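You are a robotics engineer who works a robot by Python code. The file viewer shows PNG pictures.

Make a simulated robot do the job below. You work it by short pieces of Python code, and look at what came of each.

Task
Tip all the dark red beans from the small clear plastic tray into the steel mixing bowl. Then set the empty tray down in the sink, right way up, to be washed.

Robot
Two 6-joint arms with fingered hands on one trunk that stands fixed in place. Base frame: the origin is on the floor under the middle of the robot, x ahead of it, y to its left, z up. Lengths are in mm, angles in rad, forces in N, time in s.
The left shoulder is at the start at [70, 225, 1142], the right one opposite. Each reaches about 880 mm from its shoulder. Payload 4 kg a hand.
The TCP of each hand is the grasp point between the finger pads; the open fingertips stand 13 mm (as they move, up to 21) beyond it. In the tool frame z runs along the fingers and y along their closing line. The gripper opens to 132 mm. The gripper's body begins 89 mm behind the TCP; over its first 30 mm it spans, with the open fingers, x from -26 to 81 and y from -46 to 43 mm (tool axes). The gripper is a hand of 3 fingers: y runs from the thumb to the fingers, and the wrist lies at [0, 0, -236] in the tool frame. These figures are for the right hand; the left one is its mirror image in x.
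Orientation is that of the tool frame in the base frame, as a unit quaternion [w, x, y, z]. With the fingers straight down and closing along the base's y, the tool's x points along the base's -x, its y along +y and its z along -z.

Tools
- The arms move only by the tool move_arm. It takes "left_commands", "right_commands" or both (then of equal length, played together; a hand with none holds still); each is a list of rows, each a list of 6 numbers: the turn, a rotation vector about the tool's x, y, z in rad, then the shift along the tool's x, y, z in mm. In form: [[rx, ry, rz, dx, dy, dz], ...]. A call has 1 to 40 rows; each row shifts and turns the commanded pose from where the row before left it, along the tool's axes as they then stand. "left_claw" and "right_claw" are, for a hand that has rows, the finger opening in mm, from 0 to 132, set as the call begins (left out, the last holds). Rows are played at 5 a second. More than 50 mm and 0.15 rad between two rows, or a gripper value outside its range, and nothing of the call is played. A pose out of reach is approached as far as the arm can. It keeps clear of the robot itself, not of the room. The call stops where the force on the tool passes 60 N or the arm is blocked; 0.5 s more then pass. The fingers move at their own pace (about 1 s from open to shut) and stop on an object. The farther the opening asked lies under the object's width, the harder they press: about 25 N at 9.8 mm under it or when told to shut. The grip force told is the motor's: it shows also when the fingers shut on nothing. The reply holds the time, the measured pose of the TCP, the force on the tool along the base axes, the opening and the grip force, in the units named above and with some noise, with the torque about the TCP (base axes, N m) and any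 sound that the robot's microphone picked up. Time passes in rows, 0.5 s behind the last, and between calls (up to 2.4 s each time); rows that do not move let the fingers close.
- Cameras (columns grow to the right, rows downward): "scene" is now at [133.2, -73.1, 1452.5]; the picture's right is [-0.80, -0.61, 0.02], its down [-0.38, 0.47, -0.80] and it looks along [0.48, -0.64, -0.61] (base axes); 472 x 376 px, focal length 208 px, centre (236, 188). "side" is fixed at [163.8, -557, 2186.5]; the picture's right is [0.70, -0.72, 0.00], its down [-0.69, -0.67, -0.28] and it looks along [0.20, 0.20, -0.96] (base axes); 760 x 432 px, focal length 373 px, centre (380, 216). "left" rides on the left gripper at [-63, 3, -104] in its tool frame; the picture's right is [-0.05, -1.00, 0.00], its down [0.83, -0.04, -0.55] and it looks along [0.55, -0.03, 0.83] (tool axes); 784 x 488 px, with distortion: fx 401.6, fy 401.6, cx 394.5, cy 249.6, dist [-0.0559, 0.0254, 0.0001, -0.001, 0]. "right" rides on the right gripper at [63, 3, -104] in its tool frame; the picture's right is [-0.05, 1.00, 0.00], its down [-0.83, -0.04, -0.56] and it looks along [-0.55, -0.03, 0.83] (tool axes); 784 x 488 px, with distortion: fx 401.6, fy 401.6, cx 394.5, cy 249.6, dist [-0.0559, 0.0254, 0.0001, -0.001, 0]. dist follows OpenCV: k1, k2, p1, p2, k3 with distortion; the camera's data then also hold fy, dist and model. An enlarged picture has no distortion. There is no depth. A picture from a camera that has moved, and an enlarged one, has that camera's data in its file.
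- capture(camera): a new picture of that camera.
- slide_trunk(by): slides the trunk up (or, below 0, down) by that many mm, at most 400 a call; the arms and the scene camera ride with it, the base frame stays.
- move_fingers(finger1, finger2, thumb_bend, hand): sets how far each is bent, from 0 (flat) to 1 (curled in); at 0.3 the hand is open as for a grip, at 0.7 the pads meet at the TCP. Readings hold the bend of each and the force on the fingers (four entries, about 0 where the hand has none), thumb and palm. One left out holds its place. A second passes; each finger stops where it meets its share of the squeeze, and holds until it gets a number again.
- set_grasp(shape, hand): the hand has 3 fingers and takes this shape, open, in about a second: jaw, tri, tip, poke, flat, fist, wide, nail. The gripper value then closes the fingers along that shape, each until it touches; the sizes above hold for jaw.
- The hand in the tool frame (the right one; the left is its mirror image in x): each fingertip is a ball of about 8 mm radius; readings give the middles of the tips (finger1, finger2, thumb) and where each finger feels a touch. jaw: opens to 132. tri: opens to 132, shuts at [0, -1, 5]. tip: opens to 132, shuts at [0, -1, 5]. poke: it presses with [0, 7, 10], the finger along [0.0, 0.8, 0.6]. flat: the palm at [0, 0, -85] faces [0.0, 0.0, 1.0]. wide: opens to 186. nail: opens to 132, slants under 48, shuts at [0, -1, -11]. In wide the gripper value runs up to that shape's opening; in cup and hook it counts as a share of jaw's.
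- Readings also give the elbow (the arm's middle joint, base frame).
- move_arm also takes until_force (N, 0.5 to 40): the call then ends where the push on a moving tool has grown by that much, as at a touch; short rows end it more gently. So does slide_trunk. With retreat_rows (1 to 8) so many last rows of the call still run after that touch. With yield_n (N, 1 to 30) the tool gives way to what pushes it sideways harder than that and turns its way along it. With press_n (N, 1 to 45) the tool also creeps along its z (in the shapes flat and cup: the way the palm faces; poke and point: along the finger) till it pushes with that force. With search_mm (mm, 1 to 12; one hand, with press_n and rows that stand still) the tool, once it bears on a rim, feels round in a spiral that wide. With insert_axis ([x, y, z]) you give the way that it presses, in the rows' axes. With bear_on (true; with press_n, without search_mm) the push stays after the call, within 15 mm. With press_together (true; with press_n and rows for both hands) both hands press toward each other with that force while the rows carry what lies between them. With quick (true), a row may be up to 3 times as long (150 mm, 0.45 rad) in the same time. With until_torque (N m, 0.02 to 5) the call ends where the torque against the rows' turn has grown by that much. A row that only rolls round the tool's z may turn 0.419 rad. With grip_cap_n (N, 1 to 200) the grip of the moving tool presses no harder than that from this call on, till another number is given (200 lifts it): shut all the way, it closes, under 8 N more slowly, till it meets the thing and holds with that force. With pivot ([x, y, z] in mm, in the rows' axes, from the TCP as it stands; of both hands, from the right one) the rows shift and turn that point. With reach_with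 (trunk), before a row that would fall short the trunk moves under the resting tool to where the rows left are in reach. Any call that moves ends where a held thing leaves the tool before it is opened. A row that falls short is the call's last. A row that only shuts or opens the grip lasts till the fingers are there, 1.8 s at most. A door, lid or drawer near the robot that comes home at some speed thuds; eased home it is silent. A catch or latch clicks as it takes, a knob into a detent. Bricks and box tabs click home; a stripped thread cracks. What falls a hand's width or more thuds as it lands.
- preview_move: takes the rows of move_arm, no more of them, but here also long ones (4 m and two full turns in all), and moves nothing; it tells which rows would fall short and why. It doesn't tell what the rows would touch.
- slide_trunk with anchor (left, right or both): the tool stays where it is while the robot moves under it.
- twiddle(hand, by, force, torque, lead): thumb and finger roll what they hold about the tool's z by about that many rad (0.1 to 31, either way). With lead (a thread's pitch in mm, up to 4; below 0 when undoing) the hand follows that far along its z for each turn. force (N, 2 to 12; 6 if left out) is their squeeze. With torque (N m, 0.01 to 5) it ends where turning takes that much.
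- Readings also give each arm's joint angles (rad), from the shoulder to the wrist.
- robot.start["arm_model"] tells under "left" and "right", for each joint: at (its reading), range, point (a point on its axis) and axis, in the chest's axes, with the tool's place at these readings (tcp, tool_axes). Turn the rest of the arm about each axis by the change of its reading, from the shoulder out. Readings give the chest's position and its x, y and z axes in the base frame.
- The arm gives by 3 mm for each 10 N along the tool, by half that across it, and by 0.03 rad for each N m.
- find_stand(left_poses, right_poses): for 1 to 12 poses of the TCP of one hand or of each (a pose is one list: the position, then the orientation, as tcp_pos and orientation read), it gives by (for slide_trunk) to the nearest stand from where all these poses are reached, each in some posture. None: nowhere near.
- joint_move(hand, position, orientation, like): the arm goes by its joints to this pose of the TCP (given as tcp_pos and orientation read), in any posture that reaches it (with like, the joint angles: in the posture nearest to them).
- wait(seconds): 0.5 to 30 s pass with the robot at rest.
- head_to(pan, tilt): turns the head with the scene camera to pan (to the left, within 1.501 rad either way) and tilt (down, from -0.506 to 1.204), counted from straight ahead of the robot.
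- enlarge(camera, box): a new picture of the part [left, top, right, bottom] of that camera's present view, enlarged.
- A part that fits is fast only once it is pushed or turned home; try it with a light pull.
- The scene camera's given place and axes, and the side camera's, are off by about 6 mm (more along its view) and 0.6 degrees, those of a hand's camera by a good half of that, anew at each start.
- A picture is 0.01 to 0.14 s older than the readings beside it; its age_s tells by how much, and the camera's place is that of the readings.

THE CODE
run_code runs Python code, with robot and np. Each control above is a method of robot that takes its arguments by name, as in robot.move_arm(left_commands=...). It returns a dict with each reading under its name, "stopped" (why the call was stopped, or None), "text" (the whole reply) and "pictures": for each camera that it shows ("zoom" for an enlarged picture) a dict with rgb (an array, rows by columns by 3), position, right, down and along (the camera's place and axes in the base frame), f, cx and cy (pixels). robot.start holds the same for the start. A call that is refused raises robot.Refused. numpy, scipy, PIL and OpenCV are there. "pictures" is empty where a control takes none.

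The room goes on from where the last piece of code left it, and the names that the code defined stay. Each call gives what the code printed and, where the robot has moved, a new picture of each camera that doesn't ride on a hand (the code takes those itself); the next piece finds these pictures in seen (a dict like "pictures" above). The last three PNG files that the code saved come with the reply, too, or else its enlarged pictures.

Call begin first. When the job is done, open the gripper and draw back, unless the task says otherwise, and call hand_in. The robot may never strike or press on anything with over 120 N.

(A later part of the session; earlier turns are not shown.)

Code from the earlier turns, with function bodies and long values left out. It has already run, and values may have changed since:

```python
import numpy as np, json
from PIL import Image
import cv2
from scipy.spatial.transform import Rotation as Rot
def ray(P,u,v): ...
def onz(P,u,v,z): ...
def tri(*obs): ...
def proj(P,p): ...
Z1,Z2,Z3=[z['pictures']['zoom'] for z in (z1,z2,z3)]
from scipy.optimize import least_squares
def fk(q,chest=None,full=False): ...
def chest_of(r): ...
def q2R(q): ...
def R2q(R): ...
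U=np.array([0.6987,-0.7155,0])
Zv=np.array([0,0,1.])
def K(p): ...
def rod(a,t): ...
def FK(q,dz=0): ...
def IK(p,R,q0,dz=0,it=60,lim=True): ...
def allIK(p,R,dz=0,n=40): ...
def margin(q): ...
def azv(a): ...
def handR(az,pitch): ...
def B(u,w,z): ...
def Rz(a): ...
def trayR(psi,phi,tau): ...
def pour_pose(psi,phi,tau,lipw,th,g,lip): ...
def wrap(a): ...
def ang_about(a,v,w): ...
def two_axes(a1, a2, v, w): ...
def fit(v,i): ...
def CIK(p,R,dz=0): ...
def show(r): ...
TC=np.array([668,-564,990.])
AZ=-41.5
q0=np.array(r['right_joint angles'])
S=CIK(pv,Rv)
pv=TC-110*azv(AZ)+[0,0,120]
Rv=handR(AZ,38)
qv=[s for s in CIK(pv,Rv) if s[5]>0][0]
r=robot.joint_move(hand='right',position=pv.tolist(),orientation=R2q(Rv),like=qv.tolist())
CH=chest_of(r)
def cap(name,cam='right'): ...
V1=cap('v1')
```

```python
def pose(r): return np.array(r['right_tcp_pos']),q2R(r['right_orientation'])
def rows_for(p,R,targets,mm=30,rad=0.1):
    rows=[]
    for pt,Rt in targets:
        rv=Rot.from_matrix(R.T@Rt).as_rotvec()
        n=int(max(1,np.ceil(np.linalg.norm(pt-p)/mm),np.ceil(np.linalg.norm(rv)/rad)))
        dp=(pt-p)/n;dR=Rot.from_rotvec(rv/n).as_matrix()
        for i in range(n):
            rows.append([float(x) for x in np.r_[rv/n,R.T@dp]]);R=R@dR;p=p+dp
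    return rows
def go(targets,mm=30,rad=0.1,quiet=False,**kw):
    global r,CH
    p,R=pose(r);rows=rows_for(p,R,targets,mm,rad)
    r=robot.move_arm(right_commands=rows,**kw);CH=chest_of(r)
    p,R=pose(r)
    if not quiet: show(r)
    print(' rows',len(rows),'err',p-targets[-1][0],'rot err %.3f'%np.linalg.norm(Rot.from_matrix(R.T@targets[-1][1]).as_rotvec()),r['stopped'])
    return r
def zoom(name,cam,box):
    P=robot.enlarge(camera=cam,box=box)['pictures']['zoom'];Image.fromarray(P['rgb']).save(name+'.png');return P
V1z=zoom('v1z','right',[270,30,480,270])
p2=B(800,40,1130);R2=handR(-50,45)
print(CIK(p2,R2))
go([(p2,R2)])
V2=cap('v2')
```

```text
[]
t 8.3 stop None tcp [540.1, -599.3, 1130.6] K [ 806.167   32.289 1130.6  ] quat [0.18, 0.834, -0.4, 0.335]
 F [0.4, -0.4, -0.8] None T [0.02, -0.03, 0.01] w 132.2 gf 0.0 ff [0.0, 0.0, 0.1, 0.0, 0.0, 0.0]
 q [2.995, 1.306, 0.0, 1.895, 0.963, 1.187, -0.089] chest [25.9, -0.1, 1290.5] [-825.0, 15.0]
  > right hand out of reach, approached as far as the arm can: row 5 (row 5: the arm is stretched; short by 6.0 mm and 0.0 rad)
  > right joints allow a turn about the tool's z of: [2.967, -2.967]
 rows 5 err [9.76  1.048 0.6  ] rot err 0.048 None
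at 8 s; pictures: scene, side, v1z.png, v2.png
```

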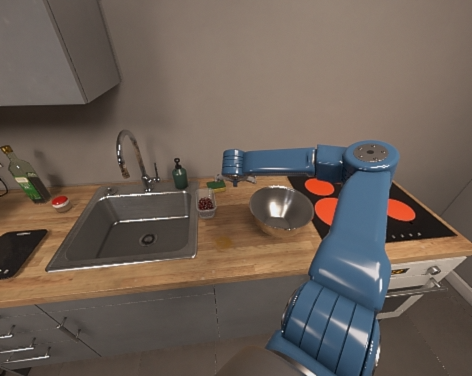

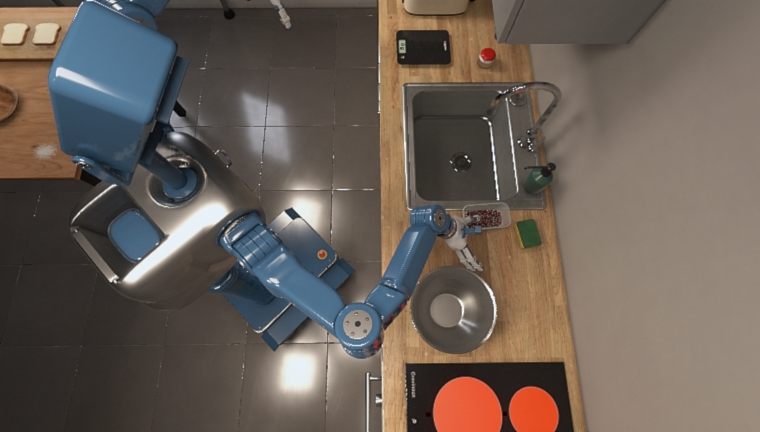

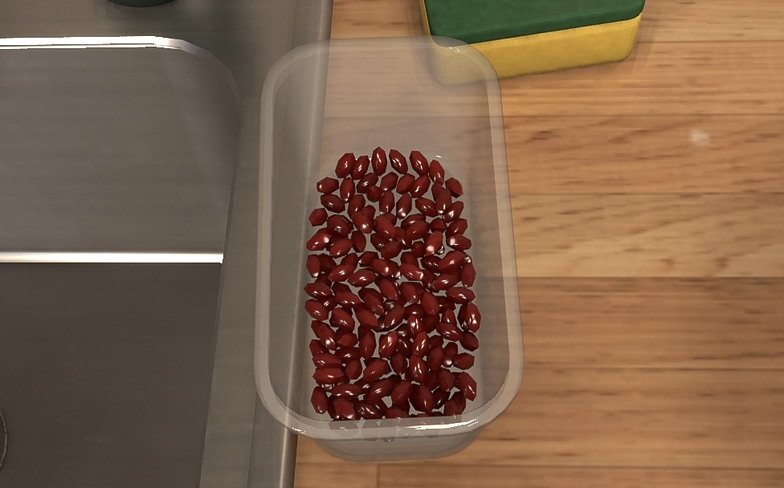

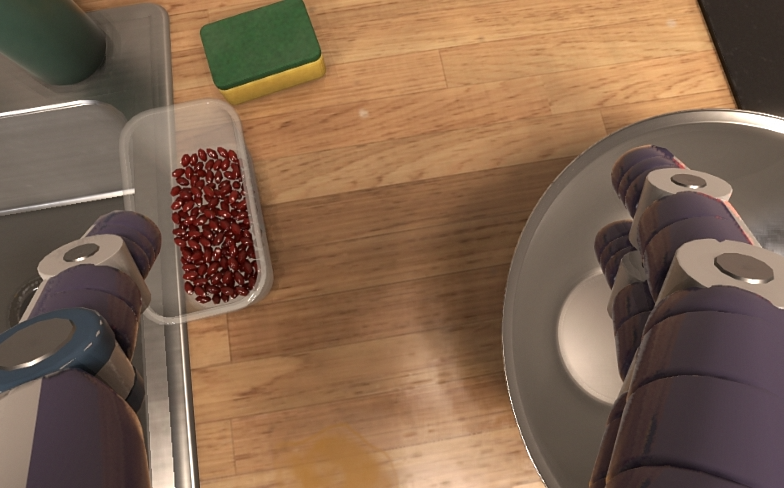

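```python
V2z=zoom('v2z','right',[100,80,300,340])
Sb=zoom('sb','scene',[235,170,325,250])
print('white speck',tri((V1,527,97),(V2,363,114)),'plank end',tri((V1,607,52),(V2,441,49)),tri((V1,367,309),(V2,230,363)))
print('sponge',tri((V1,497,30),(V2,321,54)))
```

```text
white speck (array([ 653.913, -711.315,  921.255]), [1.0, 1.0]) plank end (array([ 636.296, -810.519,  916.579]), [1.2, 1.2]) (array([ 610.618, -478.216,  926.54 ]), [0.9, 0.9])
sponge (array([ 708.852, -726.124,  946.87 ]), [0.8, 0.8])
at 8 s; pictures: v2z.png, sb.png
```

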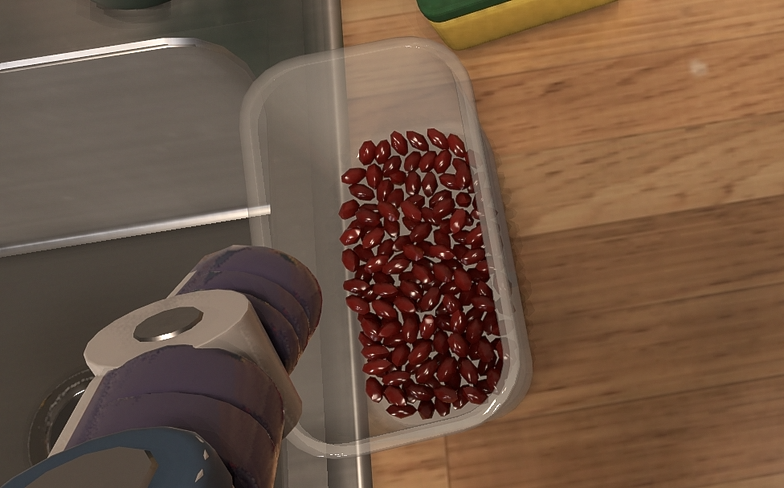

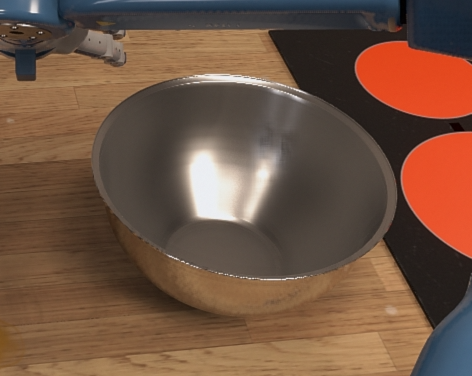

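```python
rim1=[(262,100),(259,200),(256,300),(255,370),(266,408),(300,433),(350,439),(430,438),(480,430),(512,404),(523,365),(518,280),(510,180),(501,90),(488,58),(460,40),(400,37),(330,39),(290,49),(270,70)]
rim2=[(241,115),(246,170),(253,230),(300,451),(335,457),(400,446),(470,428),(505,411),(524,380),(522,330),(503,230),(484,140),(470,75),(452,48),(420,37),(360,44),(300,55),(262,73)]
def sdf(x,p):
    cx,cy,z,az,L,Wd,rc=x
    d=p[:2]-[cx,cy];a=azv(az)[:2];b=np.array([-a[1],a[0]])
    q=np.abs([d@a,d@b])-[L/2-rc,Wd/2-rc]
    return np.linalg.norm(np.maximum(q,0))+min(max(q),0)-rc
def res(x): return [sdf(x,onz(P,u,v,x[2])) for P,L in ((V1z,rim1),(V2z,rim2)) for u,v in L]
f=least_squares(res,[668,-564,990,-41.5,155,85,20]);print(f.x,np.std(f.fun));TF=f.x
for z in (975,985,995):
    ff=least_squares(lambda y:[sdf(np.r_[y[:2],z,y[2:]],onz(V1z,u,v,z)) for u,v in rim1],[668,-564,-41.5,155,85,20]);print(z,ff.x,np.std(ff.fun))
print('beans',tri((V1z,379,160),(V2z,399,142)),tri((V1z,327,186),(V2z,353,176)),tri((V1z,319,402),(V2z,374,390)),tri((V1z,319,217),(V2z,348,210)))
bw2=[(543,487),(515,420),(502,340),(512,260),(545,194),(600,142),(660,116),(720,109),(780,116)]
bS=[(92,160),(110,112),(160,83),(220,74),(290,86),(350,118),(388,165),(397,200),(380,243),(330,272),(270,280),(190,267),(130,232),(103,197)]
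bD=[(231,302),(416,302),(323,207),(323,397),(257,236),(388,236),(258,369),(389,369)]
def resb(x,S): return [np.linalg.norm(onz(P,u,v,x[2])[:2]-x[:2])-x[3] for P,L in S for u,v in L]
for nm,S in {'all':[(V2,bw2),(Sb,bS),(Z1,bD)],'scene+side':[(Sb,bS),(Z1,bD)],'hand+side':[(V2,bw2),(Z1,bD)],'hand+scene':[(V2,bw2),(Sb,bS)]}.items():
    f=least_squares(resb,[352,-680,1040,128],args=(S,));print(nm,f.x,np.std(f.fun))
for z in (1020,1030,1040,1050):
    f=least_squares(lambda y:resb(np.r_[y[:2],z,y[2]],[(V2,bw2)]),[352,-680,128]);print(z,f.x,np.std(f.fun))
```

```text
[ 690.378 -561.268  976.822  -40.075  164.079   91.495   25.789] 1.0113026322279752
975 [ 690.73  -561.777  -40.602  165.364   90.968   26.147] 0.6426622355569821
985 [ 685.126 -557.934  -40.602  158.688   87.295   25.091] 0.6167170504314099
995 [ 679.521 -554.092  -40.602  152.012   83.623   24.036] 0.5907718653151072
beans (array([ 740.819, -597.879,  930.027]), [0.9, 0.9]) (array([ 746.865, -572.958,  930.127]), [1.0, 1.0]) (array([ 672.972, -504.921,  932.091]), [1.1, 1.1]) (array([ 735.925, -559.492,  932.811]), [1.0, 1.0])
all [ 362.205 -678.95  1046.674  129.796] 5.293707953796531
scene+side [ 357.403 -676.442 1051.643  126.896] 3.7252012459115393
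hand+side [ 360.836 -681.673 1031.33   133.072] 5.551854753641055
hand+scene [ 365.461 -679.773 1045.944  130.033] 3.2215688720176354
1020 [ 347.427 -688.128  147.782] 0.28050151286884273
1030 [ 355.096 -683.258  141.312] 0.26822036081680767
1040 [ 362.766 -678.388  134.841] 0.25593920876475246
1050 [ 370.435 -673.518  128.371] 0.24365805671269503
at 8 s; pictures: none, as the robot has not moved
```

```python
BOWL=np.array([372.,-675.,1047.]);BR=128
TC=np.array([690.,-561.,977.]);AZ=-40.5
prof=np.array([(0,-118),(54,-118),(80,-98),(102,-68),(116,-35),(122,0),(129,0)],float)
pd_=np.vstack([np.linspace(prof[i],prof[i+1],12) for i in range(len(prof)-1)])
def bowl_dist(P):
    rr=np.linalg.norm(P[:,:2]-BOWL[:2],axis=1);zz=P[:,2]-BOWL[2]
    return np.sqrt((rr[:,None]-pd_[:,0])**2+(zz[:,None]-pd_[:,1])**2).min(1)
HS=np.array([(0,0,-110,48),(70,0,-104,24),(45,0,-110,30),(0,0,-160,42),(0,0,-200,45),(0,0,-236,58)]+[(x,y,z,14) for x,y in((13,52),(-13,52),(0,-55)) for z in (5,-25,-55,-80)],float)
TP=np.array([(a*s1,b*s2,c) for (a,b,c) in ((82,0,0),(82,22,0),(75,38,0),(58,46,0),(20,46,0),(68,0,-55),(64,28,-55),(30,33,-55),(72,30,-28)) for s1 in (1,-1) for s2 in (1,-1)],float)
def clear(p,R,o,Rt):
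    return (bowl_dist(p+HS[:,:3]@R.T)-HS[:,3]).min(),bowl_dist(o+TP@Rt.T).min()
def lip_target(psi,phi,tau):
    h=np.interp(tau,[0,20,60,112,130,140],[85,55,-30,-30,0,20])
    off=np.interp(tau,[0,60,130],[-10,-25,-15])
    return BOWL+[0,0,h]+off*azv(psi+phi)
def plan(th,phi,g,dz=0,tmax=135):
    lip=np.array([80*np.cos(np.radians(phi))**.5,40*np.sin(np.radians(phi))*1.3,0.])
    taus=list(range(0,tmax+1,5));layers=[]
    for tau in taus:
        L=[]
        for psi in range(-150,91,3):
            p,R,o,Rt=pour_pose(psi,phi,tau,lip_target(psi,phi,tau),th,g,lip)
            for q in CIK(p,R,dz):
                if q[5]<0.25: continue
                m=margin(q);c=min(clear(p,R,o,Rt))
                L.append(dict(psi=psi,q=q,m=m,c=c,p=p,R=R,cost=0.02*max(0,0.45-m)**2*10+0.02*max(0,20-c)**2/25))
        if not L: print('none at',tau);break
        layers.append(L)
    for n in layers[0]: n['J']=n['cost'];n['prev']=None
    for A,Bn in zip(layers,layers[1:]):
        Q=np.array([n['q'] for n in A]);JJ=np.array([n['J'] for n in A]);PS=np.array([n['psi'] for n in A])
        for n in Bn:
            cc=JJ+((Q-n['q'])**2).sum(1)+2*np.radians(PS-n['psi'])**2;i=cc.argmin();n['J']=cc[i]+n['cost'];n['prev']=A[i]
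    n=min(layers[-1],key=lambda n:n['J']);path=[]
    while n: path.append(n);n=n['prev']
    return taus[:len(path)],path[::-1],lip
g=np.array([-20,0,-20.])
for th,phi in ((42,15),(42,30),(42,40)):
    taus,path,lip=plan(th,phi,g)
    print(th,phi,'J %.2f'%path[-1]['J'],lip)
    for t,n in list(zip(taus,path))[::3]: print('  ',t,n['psi'],n['q'],'m %.2f c %.0f'%(n['m'],n['c']),n['R'][:,2])
```

```text
42 15 J 2.58 [78.625 13.459  0.   ]
   0 -135 [2.372 0.647 0.    1.437 1.949 1.515 0.92 ] m 0.49 c 30 [-0.525 -0.525 -0.669]
   15 -135 [2.517 0.767 0.    1.439 2.024 1.469 0.785] m 0.45 c 35 [-0.427 -0.354 -0.832]
   30 -135 [2.643 0.923 0.    1.406 2.086 1.455 0.639] m 0.32 c 26 [-0.31  -0.152 -0.938]
   45 -132 [2.791 1.124 0.    1.367 2.099 1.49  0.458] m 0.18 c 16 [-0.187  0.057 -0.981]
   60 -120 [2.956 1.347 0.    1.296 2.062 1.633 0.138] m 0.01 c 14 [-0.129  0.263 -0.956]
   75 -81 [ 2.702  1.216  0.     1.095  2.241  1.819 -0.75 ] m 0.19 c 28 [-0.363  0.342 -0.867]
   90 -39 [ 2.283  0.964  0.     0.909  2.221  1.883 -1.616] m 0.12 c 37 [-0.69   0.096 -0.718]
   105 -15 [ 2.068  0.795  0.     0.876  2.086  1.865 -1.972] m 0.14 c 44 [-0.832 -0.192 -0.52 ]
   120 0 [ 1.963  0.67   0.     0.935  1.922  1.874 -2.092] m 0.13 c 20 [-0.857 -0.429 -0.287]
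   135 9 [ 1.881  0.579  0.     0.985  1.765  1.94  -2.144] m 0.07 c 11 [-0.818 -0.575 -0.034]
42 30 J 1.93 [74.448 26.     0.   ]
   0 -132 [2.463 0.696 0.    1.59  1.86  1.517 0.982] m 0.49 c 30 [-0.497 -0.552 -0.669]
   15 -132 [2.566 0.8   0.    1.532 1.974 1.509 0.769] m 0.40 c 32 [-0.457 -0.361 -0.813]
   30 -129 [2.657 0.933 0.    1.476 2.052 1.532 0.536] m 0.31 c 25 [-0.402 -0.162 -0.901]
   45 -120 [2.738 1.082 0.    1.425 2.079 1.6   0.233] m 0.23 c 15 [-0.372  0.018 -0.928]
   60 -102 [ 2.724  1.166  0.     1.348  2.093  1.699 -0.221] m 0.24 c 8 [-0.433  0.13  -0.892]
   75 -75 [ 2.56   1.072  0.     1.222  2.104  1.803 -0.846] m 0.20 c 24 [-0.602  0.076 -0.795]
   90 -48 [ 2.357  0.927  0.     1.17   2.013  1.813 -1.354] m 0.19 c 36 [-0.751 -0.147 -0.644]
   105 -30 [ 2.175  0.783  0.     1.155  1.917  1.8   -1.623] m 0.21 c 37 [-0.813 -0.372 -0.448]
   120 -18 [ 2.043  0.664  0.     1.166  1.804  1.835 -1.762] m 0.17 c 15 [-0.804 -0.551 -0.223]
   135 -9 [ 1.963  0.581  0.     1.219  1.659  1.91  -1.837] m 0.10 c 6 [-0.733 -0.68   0.018]
42 40 J 2.30 [70.019 33.425  0.   ]
   0 -132 [2.497 0.727 0.    1.637 1.828 1.533 1.009] m 0.47 c 30 [-0.497 -0.552 -0.669]
   15 -132 [2.567 0.81  0.    1.551 1.965 1.541 0.762] m 0.40 c 29 [-0.491 -0.36  -0.794]
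   30 -126 [2.65  0.933 0.    1.517 2.017 1.578 0.491] m 0.32 c 25 [-0.465 -0.191 -0.864]
   45 -117 [2.661 1.026 0.    1.44  2.073 1.637 0.159] m 0.31 c 15 [-0.481 -0.039 -0.876]
   60 -99 [ 2.612  1.074  0.     1.389  2.061  1.705 -0.28 ] m 0.30 c 7 [-0.561  0.007 -0.828]
   75 -75 [ 2.517  1.015  0.     1.338  1.986  1.782 -0.791] m 0.23 c 18 [-0.683 -0.105 -0.723]
   90 -57 [ 2.325  0.879  0.     1.259  1.95   1.794 -1.18 ] m 0.21 c 30 [-0.78  -0.261 -0.569]
   105 -39 [ 2.197  0.767  0.     1.305  1.81   1.779 -1.408] m 0.23 c 30 [-0.785 -0.491 -0.377]
   120 -30 [ 2.05   0.651  0.     1.272  1.736  1.831 -1.562] m 0.18 c 8 [-0.768 -0.62  -0.158]
   135 -21 [ 1.98   0.581  0.     1.335  1.587  1.911 -1.649] m 0.10 c 2 [-0.672 -0.737  0.071]
at 8 s; pictures: none, as the robot has not moved
```

```python
TH=40;Rg=handR(AZ,TH);pg=TC-20*azv(AZ)+[0,0,-20]
pa=pg-45*azv(AZ)+[0,0,130];pb=pg-35*azv(AZ)+[0,0,55]
print([[s for s in CIK(p_,Rg) if s[5]>0] for p_ in (pa,pb,pg)])
go([(pa,Rg)],mm=25)
go([(pb,Rg)],mm=15)
V3=cap('v3')
def rimpts(x,n=8):
    cx,cy,z,az,L,Wd,rc=x;a=azv(az);b=np.cross(Zv,a);out=[]
    for k,(s1,s2) in enumerate(((1,1),(-1,1),(-1,-1),(1,-1))):
        for t in np.linspace(0,np.pi/2,n)+k*np.pi/2:
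            out.append(np.array([cx,cy,z])+a*(s1*(L/2-rc)+rc*np.cos(t))+b*(s2*(Wd/2-rc)+rc*np.sin(t)))
    return out
def overlay(P,pts_,name,col=(0,255,0)):
    im=P['rgb'].copy()
    for p_ in pts_:
        u,v=proj(P,p_);cv2.circle(im,(int(round(u)),int(round(v))),1,col,-1)
    Image.fromarray(im).save(name+'.png')
overlay(V3,rimpts(TF),'v3')
```

```text
[[array([2.476, 0.683, 0.   , 1.801, 0.86 , 0.666, 0.55 ])], [array([2.235, 0.623, 0.   , 1.696, 0.662, 0.621, 0.836])], [array([2.003, 0.557, 0.   , 1.457, 0.605, 0.508, 0.981])]]
t 10.0 stop None tcp [630.7, -515.7, 1092.9] K [ 809.653  -90.946 1092.9  ] quat [0.124, 0.85, -0.308, 0.409]
 F [0.3, 0.0, -0.5] None T [0.01, 0.01, 0.02] w 132.2 gf 0.0 ff [0.0, 0.0, 0.0, 0.0, 0.1, 0.0]
 q [2.532, 0.756, 0.0, 1.852, 0.782, 0.674, 0.553] chest [24.0, -1.0, 1291.3] [-825.0, 15.0]
  > right joints allow a turn about the tool's z of: [2.443, -3.491]
 rows 6 err [-9.874  3.086  5.9  ] rot err 0.052 None
t 11.7 stop None tcp [649.3, -525.7, 1009.4] K [ 829.804  -97.268 1009.4  ] quat [0.149, 0.85, -0.311, 0.397]
 F [0.2, 0.6, 0.3] None T [0.02, 0.02, -0.02] w 132.2 gf 0.0 ff [0.1, 0.0, 0.0, 0.0, 0.1, 0.0]
 q [2.22, 0.611, 0.0, 1.677, 0.663, 0.614, 0.843] chest [25.2, -0.1, 1290.2] [-825.0, 15.0]
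  > right joints allow a turn about the tool's z of: [2.094, -3.84]
 rows 6 err [ 1.122 -0.42  -2.6  ] rot err 0.008 None
at 12 s; pictures: scene, side, v3.png
```

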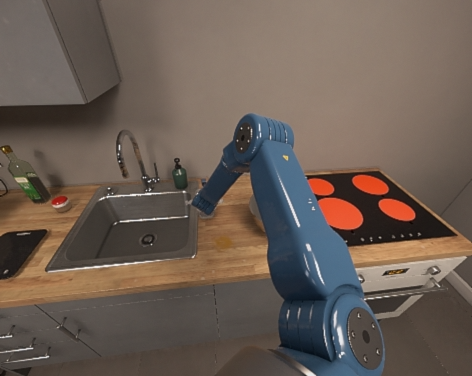

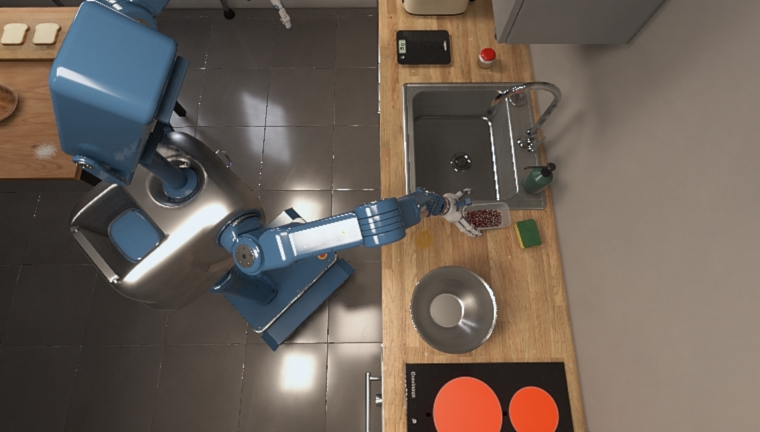

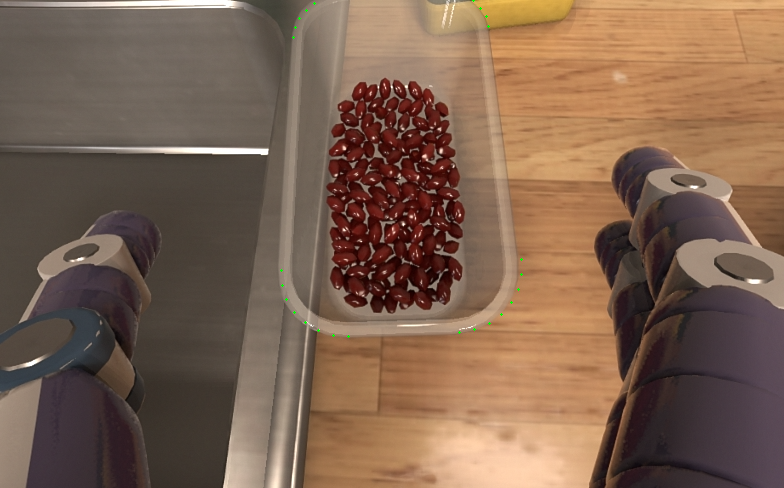

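```python
go([(pg+[0,0,1],Rg)],mm=8,until_force=5)
V4=cap('v4')
overlay(V4,rimpts(TF),'v4')
Dz=zoom('dz','side',[430,170,530,260])
```

```text
t 14.6 stop None tcp [673.6, -547.4, 960.3] K [862.309 -99.492 960.3  ] quat [0.147, 0.849, -0.315, 0.397]
 F [0.9, 0.7, 0.2] None T [-0.02, 0.0, -0.02] w 132.2 gf 0.0 ff [0.0, 0.1, 0.1, 0.1, 0.0, 0.1]
 q [2.007, 0.555, 0.0, 1.452, 0.62, 0.504, 0.967] chest [24.9, -0.2, 1290.2] [-825.0, 15.0]
  > right joints allow a turn about the tool's z of: [2.094, -3.84]
 rows 8 err [-1.192  0.611  2.3  ] rot err 0.004 None
at 15 s; pictures: scene, side, v4.png, dz.png
```

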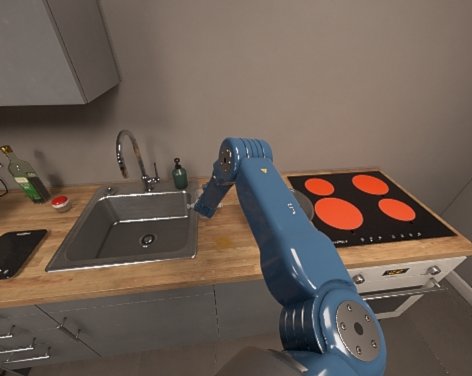

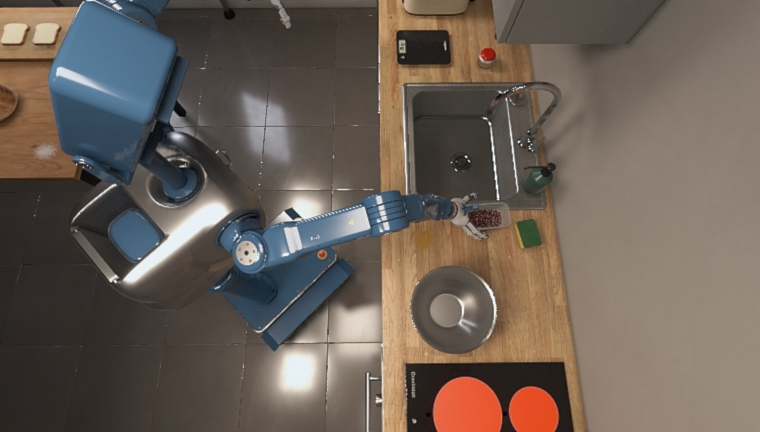

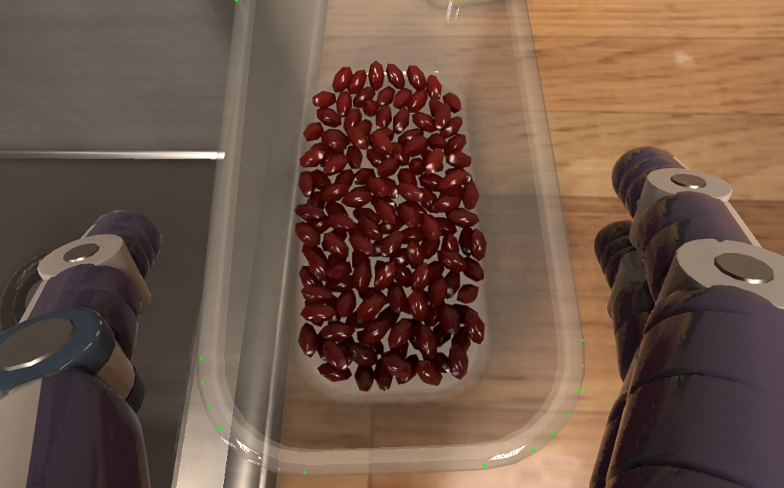

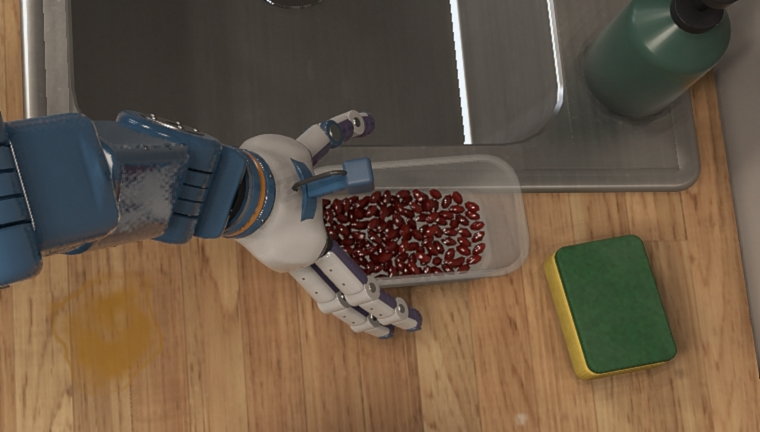

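```python
go([(pg+[0,0,-1],Rg)],mm=3,until_force=5,right_claw=104)
V5=cap('v5')
r=robot.move_arm(right_commands=[[0]*6]*8,right_claw=0,grip_cap_n=7);show(r);print(r['right_fingertips'],r['right_bend'])
V6=cap('v6')
```

```text
t 16.2 stop None tcp [677.6, -548.5, 955.5] K [ 865.891 -101.586  955.5  ] quat [0.148, 0.851, -0.313, 0.395]
 F [0.5, -0.4, -0.5] None T [-0.02, -0.02, 0.0] w 101.6 gf 0.0 ff [0.1, 0.0, 0.1, 0.0, 0.0, 0.1]
 q [1.988, 0.545, 0.0, 1.428, 0.632, 0.49, 0.963] chest [24.8, -0.1, 1290.2] [-825.0, 15.0]
  > right joints allow a turn about the tool's z of: [2.094, -3.84]
 rows 2 err [ 2.808 -0.489 -0.5  ] rot err 0.005 None
t 19.8 stop None tcp [677.6, -548.7, 955.0] K [ 866.034 -101.446  955.   ] quat [0.147, 0.851, -0.312, 0.395]
 F [0.3, 0.7, 1.0] [-0.09, -0.12, -0.09] T [-0.01, 0.09, 0.0] w 81.0 gf 6.8 ff [3.5, 3.7, 0.0, 0.1, 6.4, 0.0]
 q [1.988, 0.545, 0.0, 1.428, 0.634, 0.49, 0.962] chest [25.0, -0.3, 1290.2] [-825.0, 15.0]
  > right joints allow a turn about the tool's z of: [2.094, -3.84]
[[12.2, 50.9, 4.8], [-11.9, 44.7, 4.3], [0.1, -47.5, 4.6]] [0.44, 0.48, 0.46]
at 20 s; pictures: scene, side, v5.png, v6.png
```

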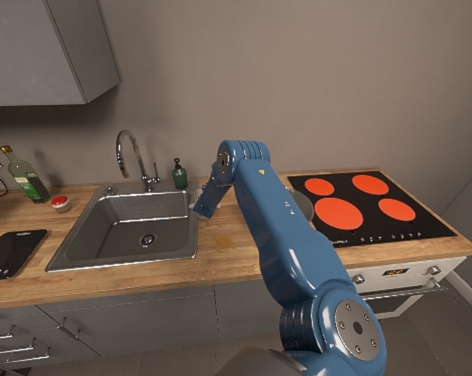

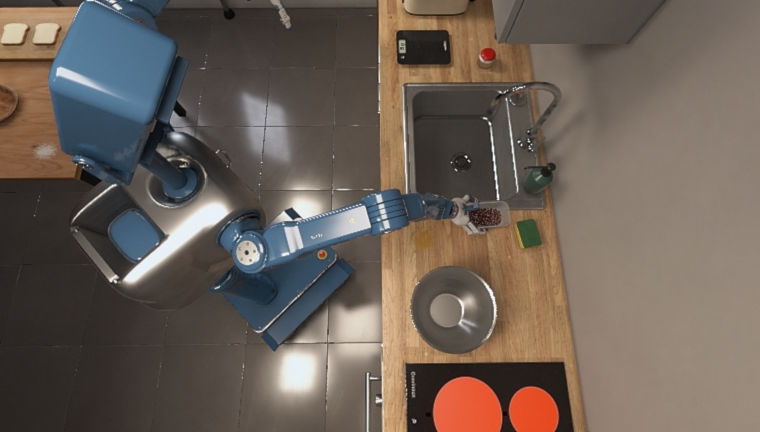

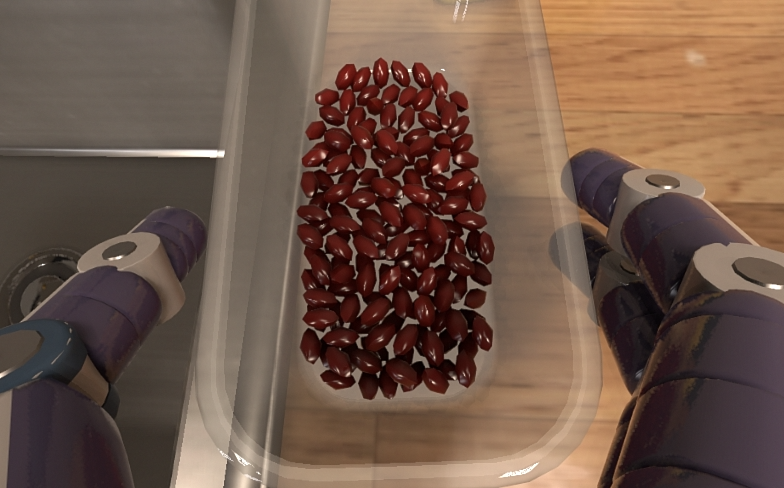

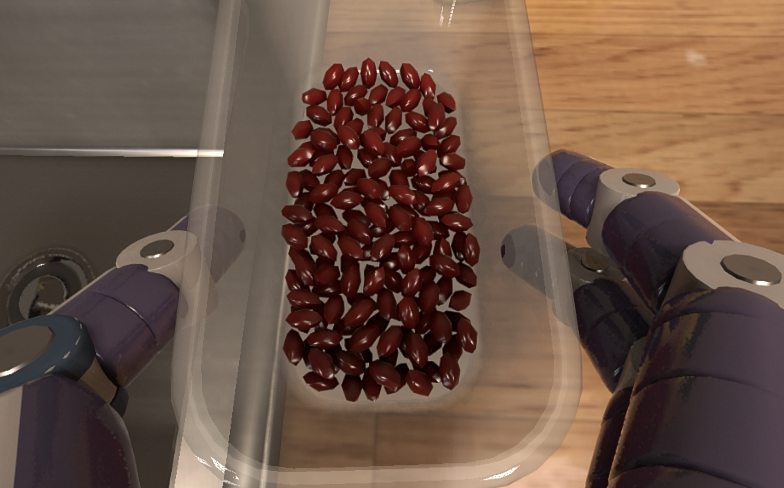

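```python
r=robot.move_arm(right_commands=[[0]*6]*5,right_claw=0,grip_cap_n=15);show(r);print(r['right_fingertips'],r['right_bend'])
print([k for k in r if k.startswith('right')])
V7=cap('v7')
p,R=pose(r);PG,RG=p.copy(),R.copy()
go([(p+[0,0,20],R)],mm=5)
r=robot.wait(seconds=1);show(r);print(r['right_fingertips'])
V8=cap('v8')
```

```text
t 20.9 stop None tcp [676.7, -549.8, 955.0] K [ 866.192 -100.034  955.   ] quat [0.148, 0.851, -0.313, 0.394]
 F [0.5, -0.4, 0.4] [-0.17, 0.02, -0.2] T [0.01, 0.0, 0.01] w 78.9 gf 15.5 ff [7.6, 7.8, 0.0, 0.0, 14.1, 0.0]
 q [1.988, 0.545, 0.0, 1.428, 0.632, 0.49, 0.963] chest [25.1, -0.3, 1290.2] [-825.0, 15.0]
  > right joints allow a turn about the tool's z of: [2.094, -3.84]
[[12.2, 50.9, 4.8], [-12.0, 44.0, 5.1], [-0.5, -45.9, 4.5]] [0.44, 0.48, 0.47]
['right_tcp_pos', 'right_orientation', 'right_contact_force', 'right_mean force', 'right_wrist_torque', 'right_gripper_width', 'right_grip_force', 'right_shape', 'right_bend', 'right_finger forces', 'right_fingertips', 'right_touch', 'right_joint angles', 'right_elbow', "right joints allow a turn about the tool's z of"]
t 22.0 stop None tcp [675.9, -549.0, 973.4] K [ 865.061 -100.02   973.4  ] quat [0.146, 0.852, -0.312, 0.395]
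 F [-0.2, 0.6, -1.9] None T [0.04, 0.07, 0.0] w 78.7 gf 14.9 ff [7.8, 7.7, 0.1, 0.0, 14.1, 0.1]
 q [2.046, 0.562, 0.0, 1.459, 0.67, 0.492, 0.895] chest [25.0, -0.3, 1290.2] [-825.0, 15.0]
  > right joints allow a turn about the tool's z of: [2.094, -3.84]
 rows 4 err [-0.8  0.8 -1.6] rot err 0.005 None
t 23.0 stop None tcp [676.8, -549.7, 972.7] K [ 866.191 -100.175  972.7  ] quat [0.146, 0.852, -0.312, 0.395]
 F [0.1, -0.4, -2.3] [-0.08, -0.07, -1.39] T [0.03, 0.01, -0.03] w 78.7 gf 14.2 ff [7.9, 7.7, 0.0, 0.0, 14.0, 0.1]
 q [2.044, 0.562, 0.0, 1.459, 0.67, 0.492, 0.897] chest [25.2, -0.4, 1290.2] [-825.0, 15.0]
[[12.2, 50.9, 4.8], [-12.0, 44.0, 5.1], [-0.5, -45.9, 4.5]]
at 23 s; pictures: scene, side, v7.png, v8.png
```

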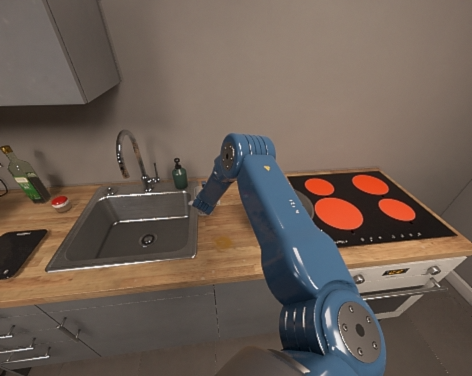

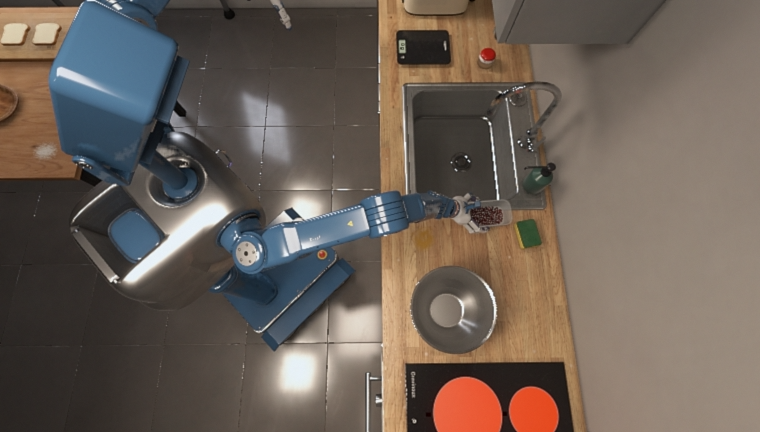

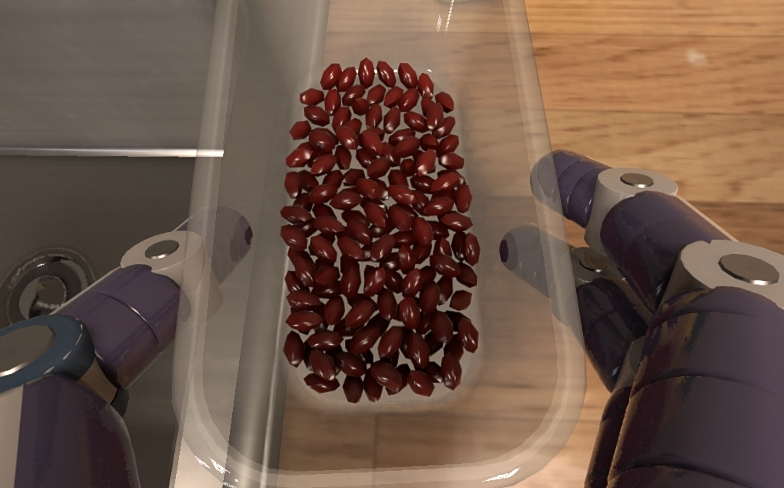

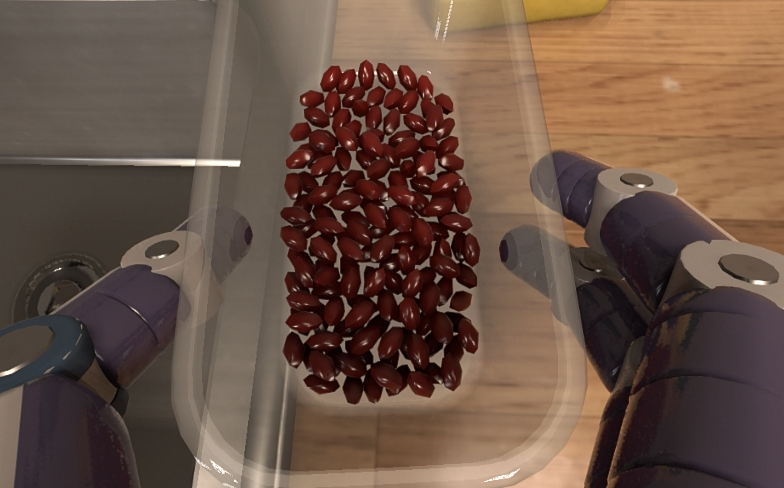

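```python
print(r['right_touch'])
rim7=[(218,0),(206,100),(195,200),(183,300),(173,390),(182,440),(215,478),(490,486),(550,462),(580,420),(585,370),(572,280),(556,180),(542,100),(526,0)]
ff=least_squares(lambda y:[sdf(np.r_[y[:2],TF[2],y[2],TF[4:]],onz(V7,u,v,TF[2])) for u,v in rim7],[690,-561,-40]);print(ff.x,np.std(ff.fun))
TC2=np.array([ff.x[0],ff.x[1],TF[2]]);Rt0=Rz(ff.x[2])
g=Rt0.T@(PG-TC2);Rrel=Rt0.T@RG;print(g,Rrel,handR(0,40))
def pour_pose(psi,phi,tau,lipw,th,g,lip):
    Rt=trayR(psi,phi,tau);o=lipw-Rt@lip
    return o+Rt@g,Rt@Rrel,o,Rt
PHI=28;LIP=np.array([78,24,0.])
from scipy.interpolate import PchipInterpolator as PC
psi_f=PC([0,30,45,60,75,90,105,120,135],[-128,-122,-112,-95,-72,-49,-30,-17,-8])
h_f=PC([0,20,45,60,75,110,120,130,140],[88,58,5,-18,-28,-28,-16,4,25])
off_f=PC([0,60,135],[-10,-22,-10])
def PP(tau):
    psi=float(psi_f(tau));lipw=BOWL+[0,0,float(h_f(tau))]+float(off_f(tau))*azv(psi+PHI)
    return pour_pose(psi,PHI,tau,lipw,None,g,LIP)
def qsol(p,R,dz=0):
    S=[s for s in CIK(p,R,dz) if s[5]>0];return S[0] if S else None
for tau in range(0,141,10):
    p,R,o,Rt=PP(tau);q=qsol(p,R);print(tau,K(p),q,None if q is None else round(margin(q),2),np.round(clear(p,R,o,Rt)))
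p0,R0,_,_=PP(0)
def level(p,az): return p,Rz(az)@Rrel
carry=[level(np.r_[PG[:2],1050],ff.x[2]),level(B(850,-70,1112),-55),level(B(815,20,1115),-80),level(B(770,90,1115),-105),(p0,R0)]
pc,Rc=pose(r)
for pt,Rt_ in carry:
    for t in (0.5,1):
        pp=pc+(pt-pc)*t;RR=Rc@Rot.from_rotvec(t*Rot.from_matrix(Rc.T@Rt_).as_rotvec()).as_matrix();q=qsol(pp,RR)
        Rt=RR@Rrel.T;print(K(pp),q,None if q is None else round(margin(q),2),np.round(clear(pp,RR,pp-Rt@g,Rt)))
    pc,Rc=pt,Rt_
```

```text
[[13.7, 46.4, 3.2], [-11.1, 38.6, 4.5], [3.8, -43.5, -20.0]]
[ 692.623 -555.268  -40.26 ] 0.7697434142304695
[-15.684  -6.118 -21.822] [[ 0.645 -0.005  0.764]
 [ 0.001 -1.    -0.007]
 [ 0.764  0.005 -0.645]] [[ 0.643  0.     0.766]
 [ 0.    -1.     0.   ]
 [ 0.766  0.    -0.643]]
0 [ 694.674  108.509 1113.178] [2.502 0.709 0.    1.683 1.788 1.528 1.006] 0.47 [40. 33.]
10 [ 689.883  104.629 1116.632] [2.598 0.787 0.    1.671 1.846 1.521 0.864] 0.37 [49. 36.]
20 [ 684.726  104.961 1117.621] [2.695 0.889 0.    1.658 1.88  1.537 0.714] 0.27 [45. 35.]
30 [ 680.393  109.123 1113.804] [2.777 1.005 0.    1.626 1.902 1.573 0.55 ] 0.19 [36. 27.]
40 [ 674.341  119.287 1107.277] [2.872 1.147 0.    1.595 1.885 1.647 0.353] 0.09 [27. 20.]
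50 [ 668.587  135.441 1103.338] [2.958 1.275 0.    1.542 1.855 1.756 0.1  ] 0.01 [21. 17.]
60 [ 665.982  156.777 1101.97 ] [ 2.942  1.303  0.     1.454  1.876  1.827 -0.232] 0.03 [21. 20.]
70 [ 669.746  179.964 1104.113] [ 2.776  1.205  0.     1.339  1.964  1.828 -0.639] 0.18 [26. 25.]
80 [ 681.208  198.154 1110.597] [ 2.565  1.07   0.     1.22   2.028  1.827 -1.042] 0.18 [35. 31.]
90 [ 697.279  207.273 1115.858] [ 2.382  0.949  0.     1.138  2.023  1.825 -1.37 ] 0.18 [45. 38.]
100 [ 713.53   206.322 1118.176] [ 2.242  0.846  0.     1.107  1.969  1.813 -1.596] 0.19 [52. 48.]
110 [ 726.872  197.31  1117.48 ] [ 2.123  0.751  0.     1.1    1.904  1.805 -1.736] 0.2 [33. 55.]
120 [ 736.492  183.514 1125.793] [ 2.044  0.671  0.     1.111  1.822  1.83  -1.828] 0.18 [21. 67.]
130 [ 742.674  167.425 1139.225] [ 1.99   0.606  0.     1.136  1.727  1.877 -1.894] 0.13 [19. 74.]
140 [ 746.505  150.694 1150.976] [ 1.931  0.553  0.     1.15   1.636  1.937 -1.952] 0.07 [17. 80.]
[ 866.191 -100.104 1011.35 ] [2.164 0.599 0.    1.524 0.759 0.507 0.746] 0.8 [112. 147.]
[ 866.192 -100.034 1050.   ] [2.274 0.622 0.    1.564 0.879 0.52  0.582] 0.69 [119. 148.]
[ 858.148  -85.021 1081.   ] [2.36  0.609 0.    1.609 1.061 0.631 0.497] 0.61 [118. 144.]
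[ 850.104  -70.009 1112.   ] [2.434 0.589 0.    1.631 1.218 0.739 0.442] 0.53 [112. 141.]
[ 832.602  -25.003 1113.5  ] [2.465 0.618 0.    1.673 1.289 0.91  0.522] 0.5 [71. 98.]
[ 815.099   20.002 1115.   ] [2.489 0.66  0.    1.685 1.362 1.068 0.592] 0.48 [45. 52.]
[ 792.597   55.007 1115.   ] [2.494 0.681 0.    1.68  1.457 1.205 0.676] 0.47 [41. 35.]
[ 770.094   90.011 1115.   ] [2.5   0.723 0.    1.659 1.539 1.336 0.755] 0.47 [47. 35.]
[ 732.384   99.26  1114.089] [2.496 0.703 0.    1.671 1.67  1.435 0.879] 0.47 [41. 34.]
[ 694.674  108.509 1113.178] [2.502 0.709 0.    1.683 1.788 1.528 1.006] 0.47 [40. 33.]
at 23 s; pictures: none, as the robot has not moved
```

```python
psi_f=PC([0,30,45,60,75,90,105,120,135],[-132,-131,-123,-105,-79,-52,-32,-18,-9])
off_f=PC([0,60,135],[-5,-12,-10])
def PP(tau):
    psi=float(psi_f(tau));lipw=BOWL+[0,0,float(h_f(tau))]+float(off_f(tau))*azv(psi+PHI)+8*U
    return pour_pose(psi,PHI,tau,lipw,None,g,LIP)
for tau in range(0,141,10):
    p,R,o,Rt=PP(tau);q=qsol(p,R);print(tau,K(p),q,None if q is None else round(margin(q),2),np.round(clear(p,R,o,Rt)))
p0,R0,_,_=PP(0);carry[-1]=(p0+[0,0,2],R0)
go(carry[:2],mm=12,rad=0.05,right_claw=0,grip_cap_n=19)
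go(carry[2:],mm=12,rad=0.05)
V9=cap('v9');Dz=zoom('dz','side',[390,220,530,370])
```

```text
0 [ 712.182  109.638 1113.178] [2.431 0.686 0.    1.548 1.858 1.532 0.96 ] 0.47 [39. 33.]
10 [ 709.853  106.233 1116.632] [2.512 0.753 0.    1.522 1.929 1.521 0.822] 0.46 [48. 36.]
20 [ 708.781  105.662 1117.621] [2.575 0.828 0.    1.476 2.    1.524 0.678] 0.39 [46. 37.]
30 [ 709.01   107.982 1113.804] [2.612 0.905 0.    1.409 2.075 1.535 0.525] 0.36 [38. 35.]
40 [ 704.991  115.786 1107.277] [2.663 1.001 0.    1.37  2.107 1.561 0.341] 0.3 [29. 30.]
50 [ 698.484  129.391 1103.338] [2.706 1.088 0.    1.324 2.122 1.62  0.095] 0.26 [26. 30.]
60 [ 692.147  149.362 1101.97 ] [ 2.687  1.124  0.     1.252  2.144  1.695 -0.245] 0.28 [27. 34.]
70 [ 691.639  172.281 1104.113] [ 2.561  1.076  0.     1.141  2.189  1.762 -0.667] 0.25 [34. 42.]
80 [ 699.537  191.528 1110.597] [ 2.388  0.982  0.     1.026  2.199  1.816 -1.093] 0.19 [44. 45.]
90 [ 713.142  201.745 1115.858] [ 2.245  0.888  0.     0.967  2.137  1.831 -1.438] 0.18 [53. 50.]
100 [ 727.434  200.91  1118.176] [ 2.13   0.799  0.     0.949  2.055  1.826 -1.665] 0.18 [56. 56.]
110 [ 739.003  192.696 1117.48 ] [ 2.038  0.718  0.     0.965  1.963  1.817 -1.801] 0.19 [33. 62.]
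120 [ 746.978  180.327 1125.793] [ 1.984  0.65   0.     1.005  1.855  1.835 -1.884] 0.17 [23. 62.]
130 [ 751.902  166.235 1139.225] [ 1.944  0.595  0.     1.049  1.745  1.878 -1.943] 0.13 [21. 66.]
140 [ 755.119  152.119 1150.976] [ 1.891  0.55   0.     1.065  1.646  1.937 -2.002] 0.07 [17. 74.]
t 26.1 stop None tcp [641.7, -559.9, 1112.2] K [ 848.964  -67.934 1112.2  ] quat [0.197, 0.803, -0.422, 0.372]
 F [0.3, -0.9, -1.6] None T [0.01, 0.01, 0.0] w 75.7 gf 19.3 ff [9.6, 10.0, 0.0, 0.1, 18.2, 0.0]
 q [2.431, 0.586, 0.0, 1.625, 1.225, 0.737, 0.442] chest [24.7, -0.2, 1290.2] [-825.0, 15.0]
  > right joints allow a turn about the tool's z of: [2.618, -3.316]
 rows 13 err [-2.28  -0.634  0.2  ] rot err 0.005 None
t 32.8 stop None tcp [419.7, -586.7, 1115.1] K [ 713.028  109.632 1115.1  ] quat [-0.387, -0.368, 0.828, -0.169]
 F [-0.1, -0.5, -1.2] None T [-0.01, 0.04, 0.02] w 75.6 gf 18.9 ff [9.0, 9.7, 0.0, 0.0, 17.7, 0.0]
 q [2.424, 0.679, 0.0, 1.536, 1.862, 1.531, 0.949] chest [24.9, -0.3, 1290.2] [-825.0, 15.0]
  > right joints allow a turn about the tool's z of: [2.094, -3.84]
 rows 28 err [ 0.596 -0.601 -0.078] rot err 0.003 None
at 33 s; pictures: scene, side, v9.png, dz.png
```

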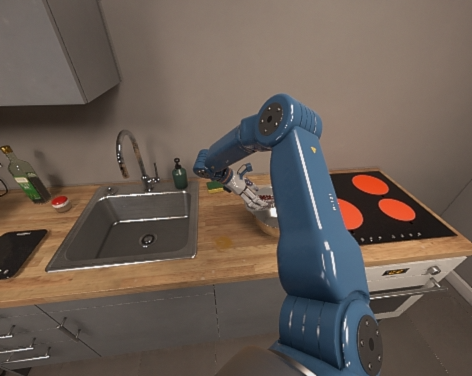

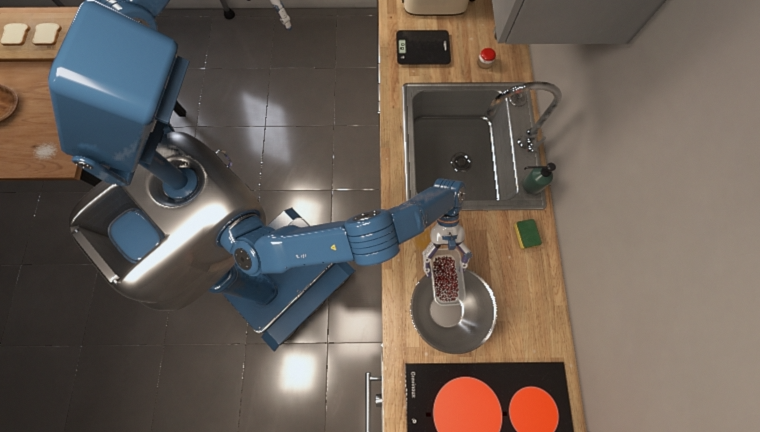

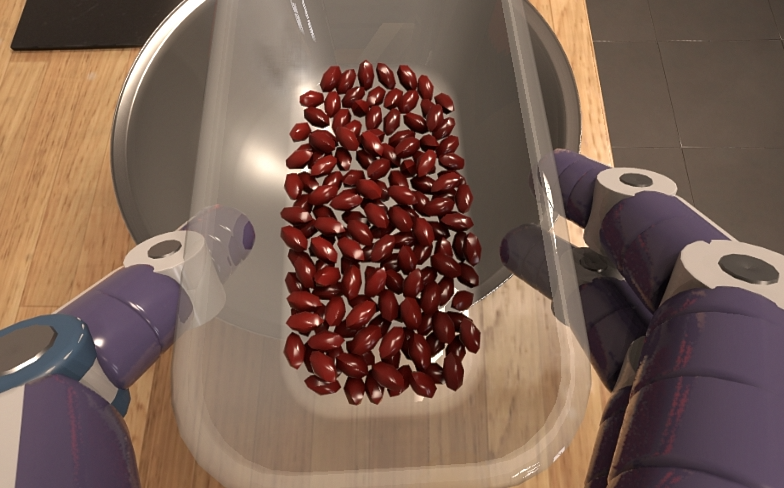

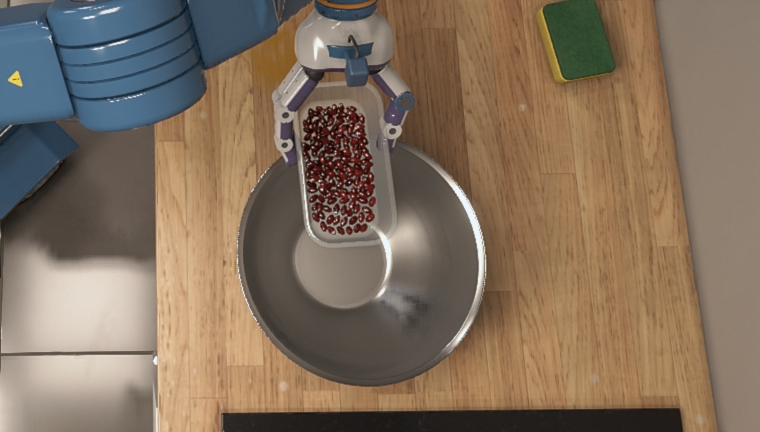

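```python
bw9=[(160,0),(128,70),(111,150),(118,205),(137,245),(522,0),(560,55),(579,115),(578,150),(470,308)]
for nm,S in {'V9+V2':[(V2,bw2),(V9,bw9)]}.items():
    f=least_squares(resb,[372,-675,1047,128],args=(S,));print(nm,f.x,np.std(f.fun))
for z in (1035,1045,1055):
    f=least_squares(lambda y:resb(np.r_[y[:2],z,y[2]],[(V9,bw9)]),[372,-675,128]);print(z,f.x,np.std(f.fun))
```

```text
V9+V2 [ 381.285 -670.349 1060.628  118.683] 2.8277100865337426
1035 [ 369.198 -691.041  136.225] 3.486401687167436
1045 [ 373.017 -684.165  129.232] 3.3074282946007703
1055 [ 376.837 -677.289  122.239] 3.128454902035189
at 33 s; pictures: none, as the robot has not moved
```

```python
Va=zoom('va','right',[80,0,330,340]);Vb=zoom('vb','right',[420,0,620,340])
im=V2['rgb'].copy();Image.fromarray(cv2.resize(im[90:488,480:784],None,fx=2,fy=2)).save('v2c.png')
```

```text
at 33 s; pictures: va.png, vb.png, v2c.png
```

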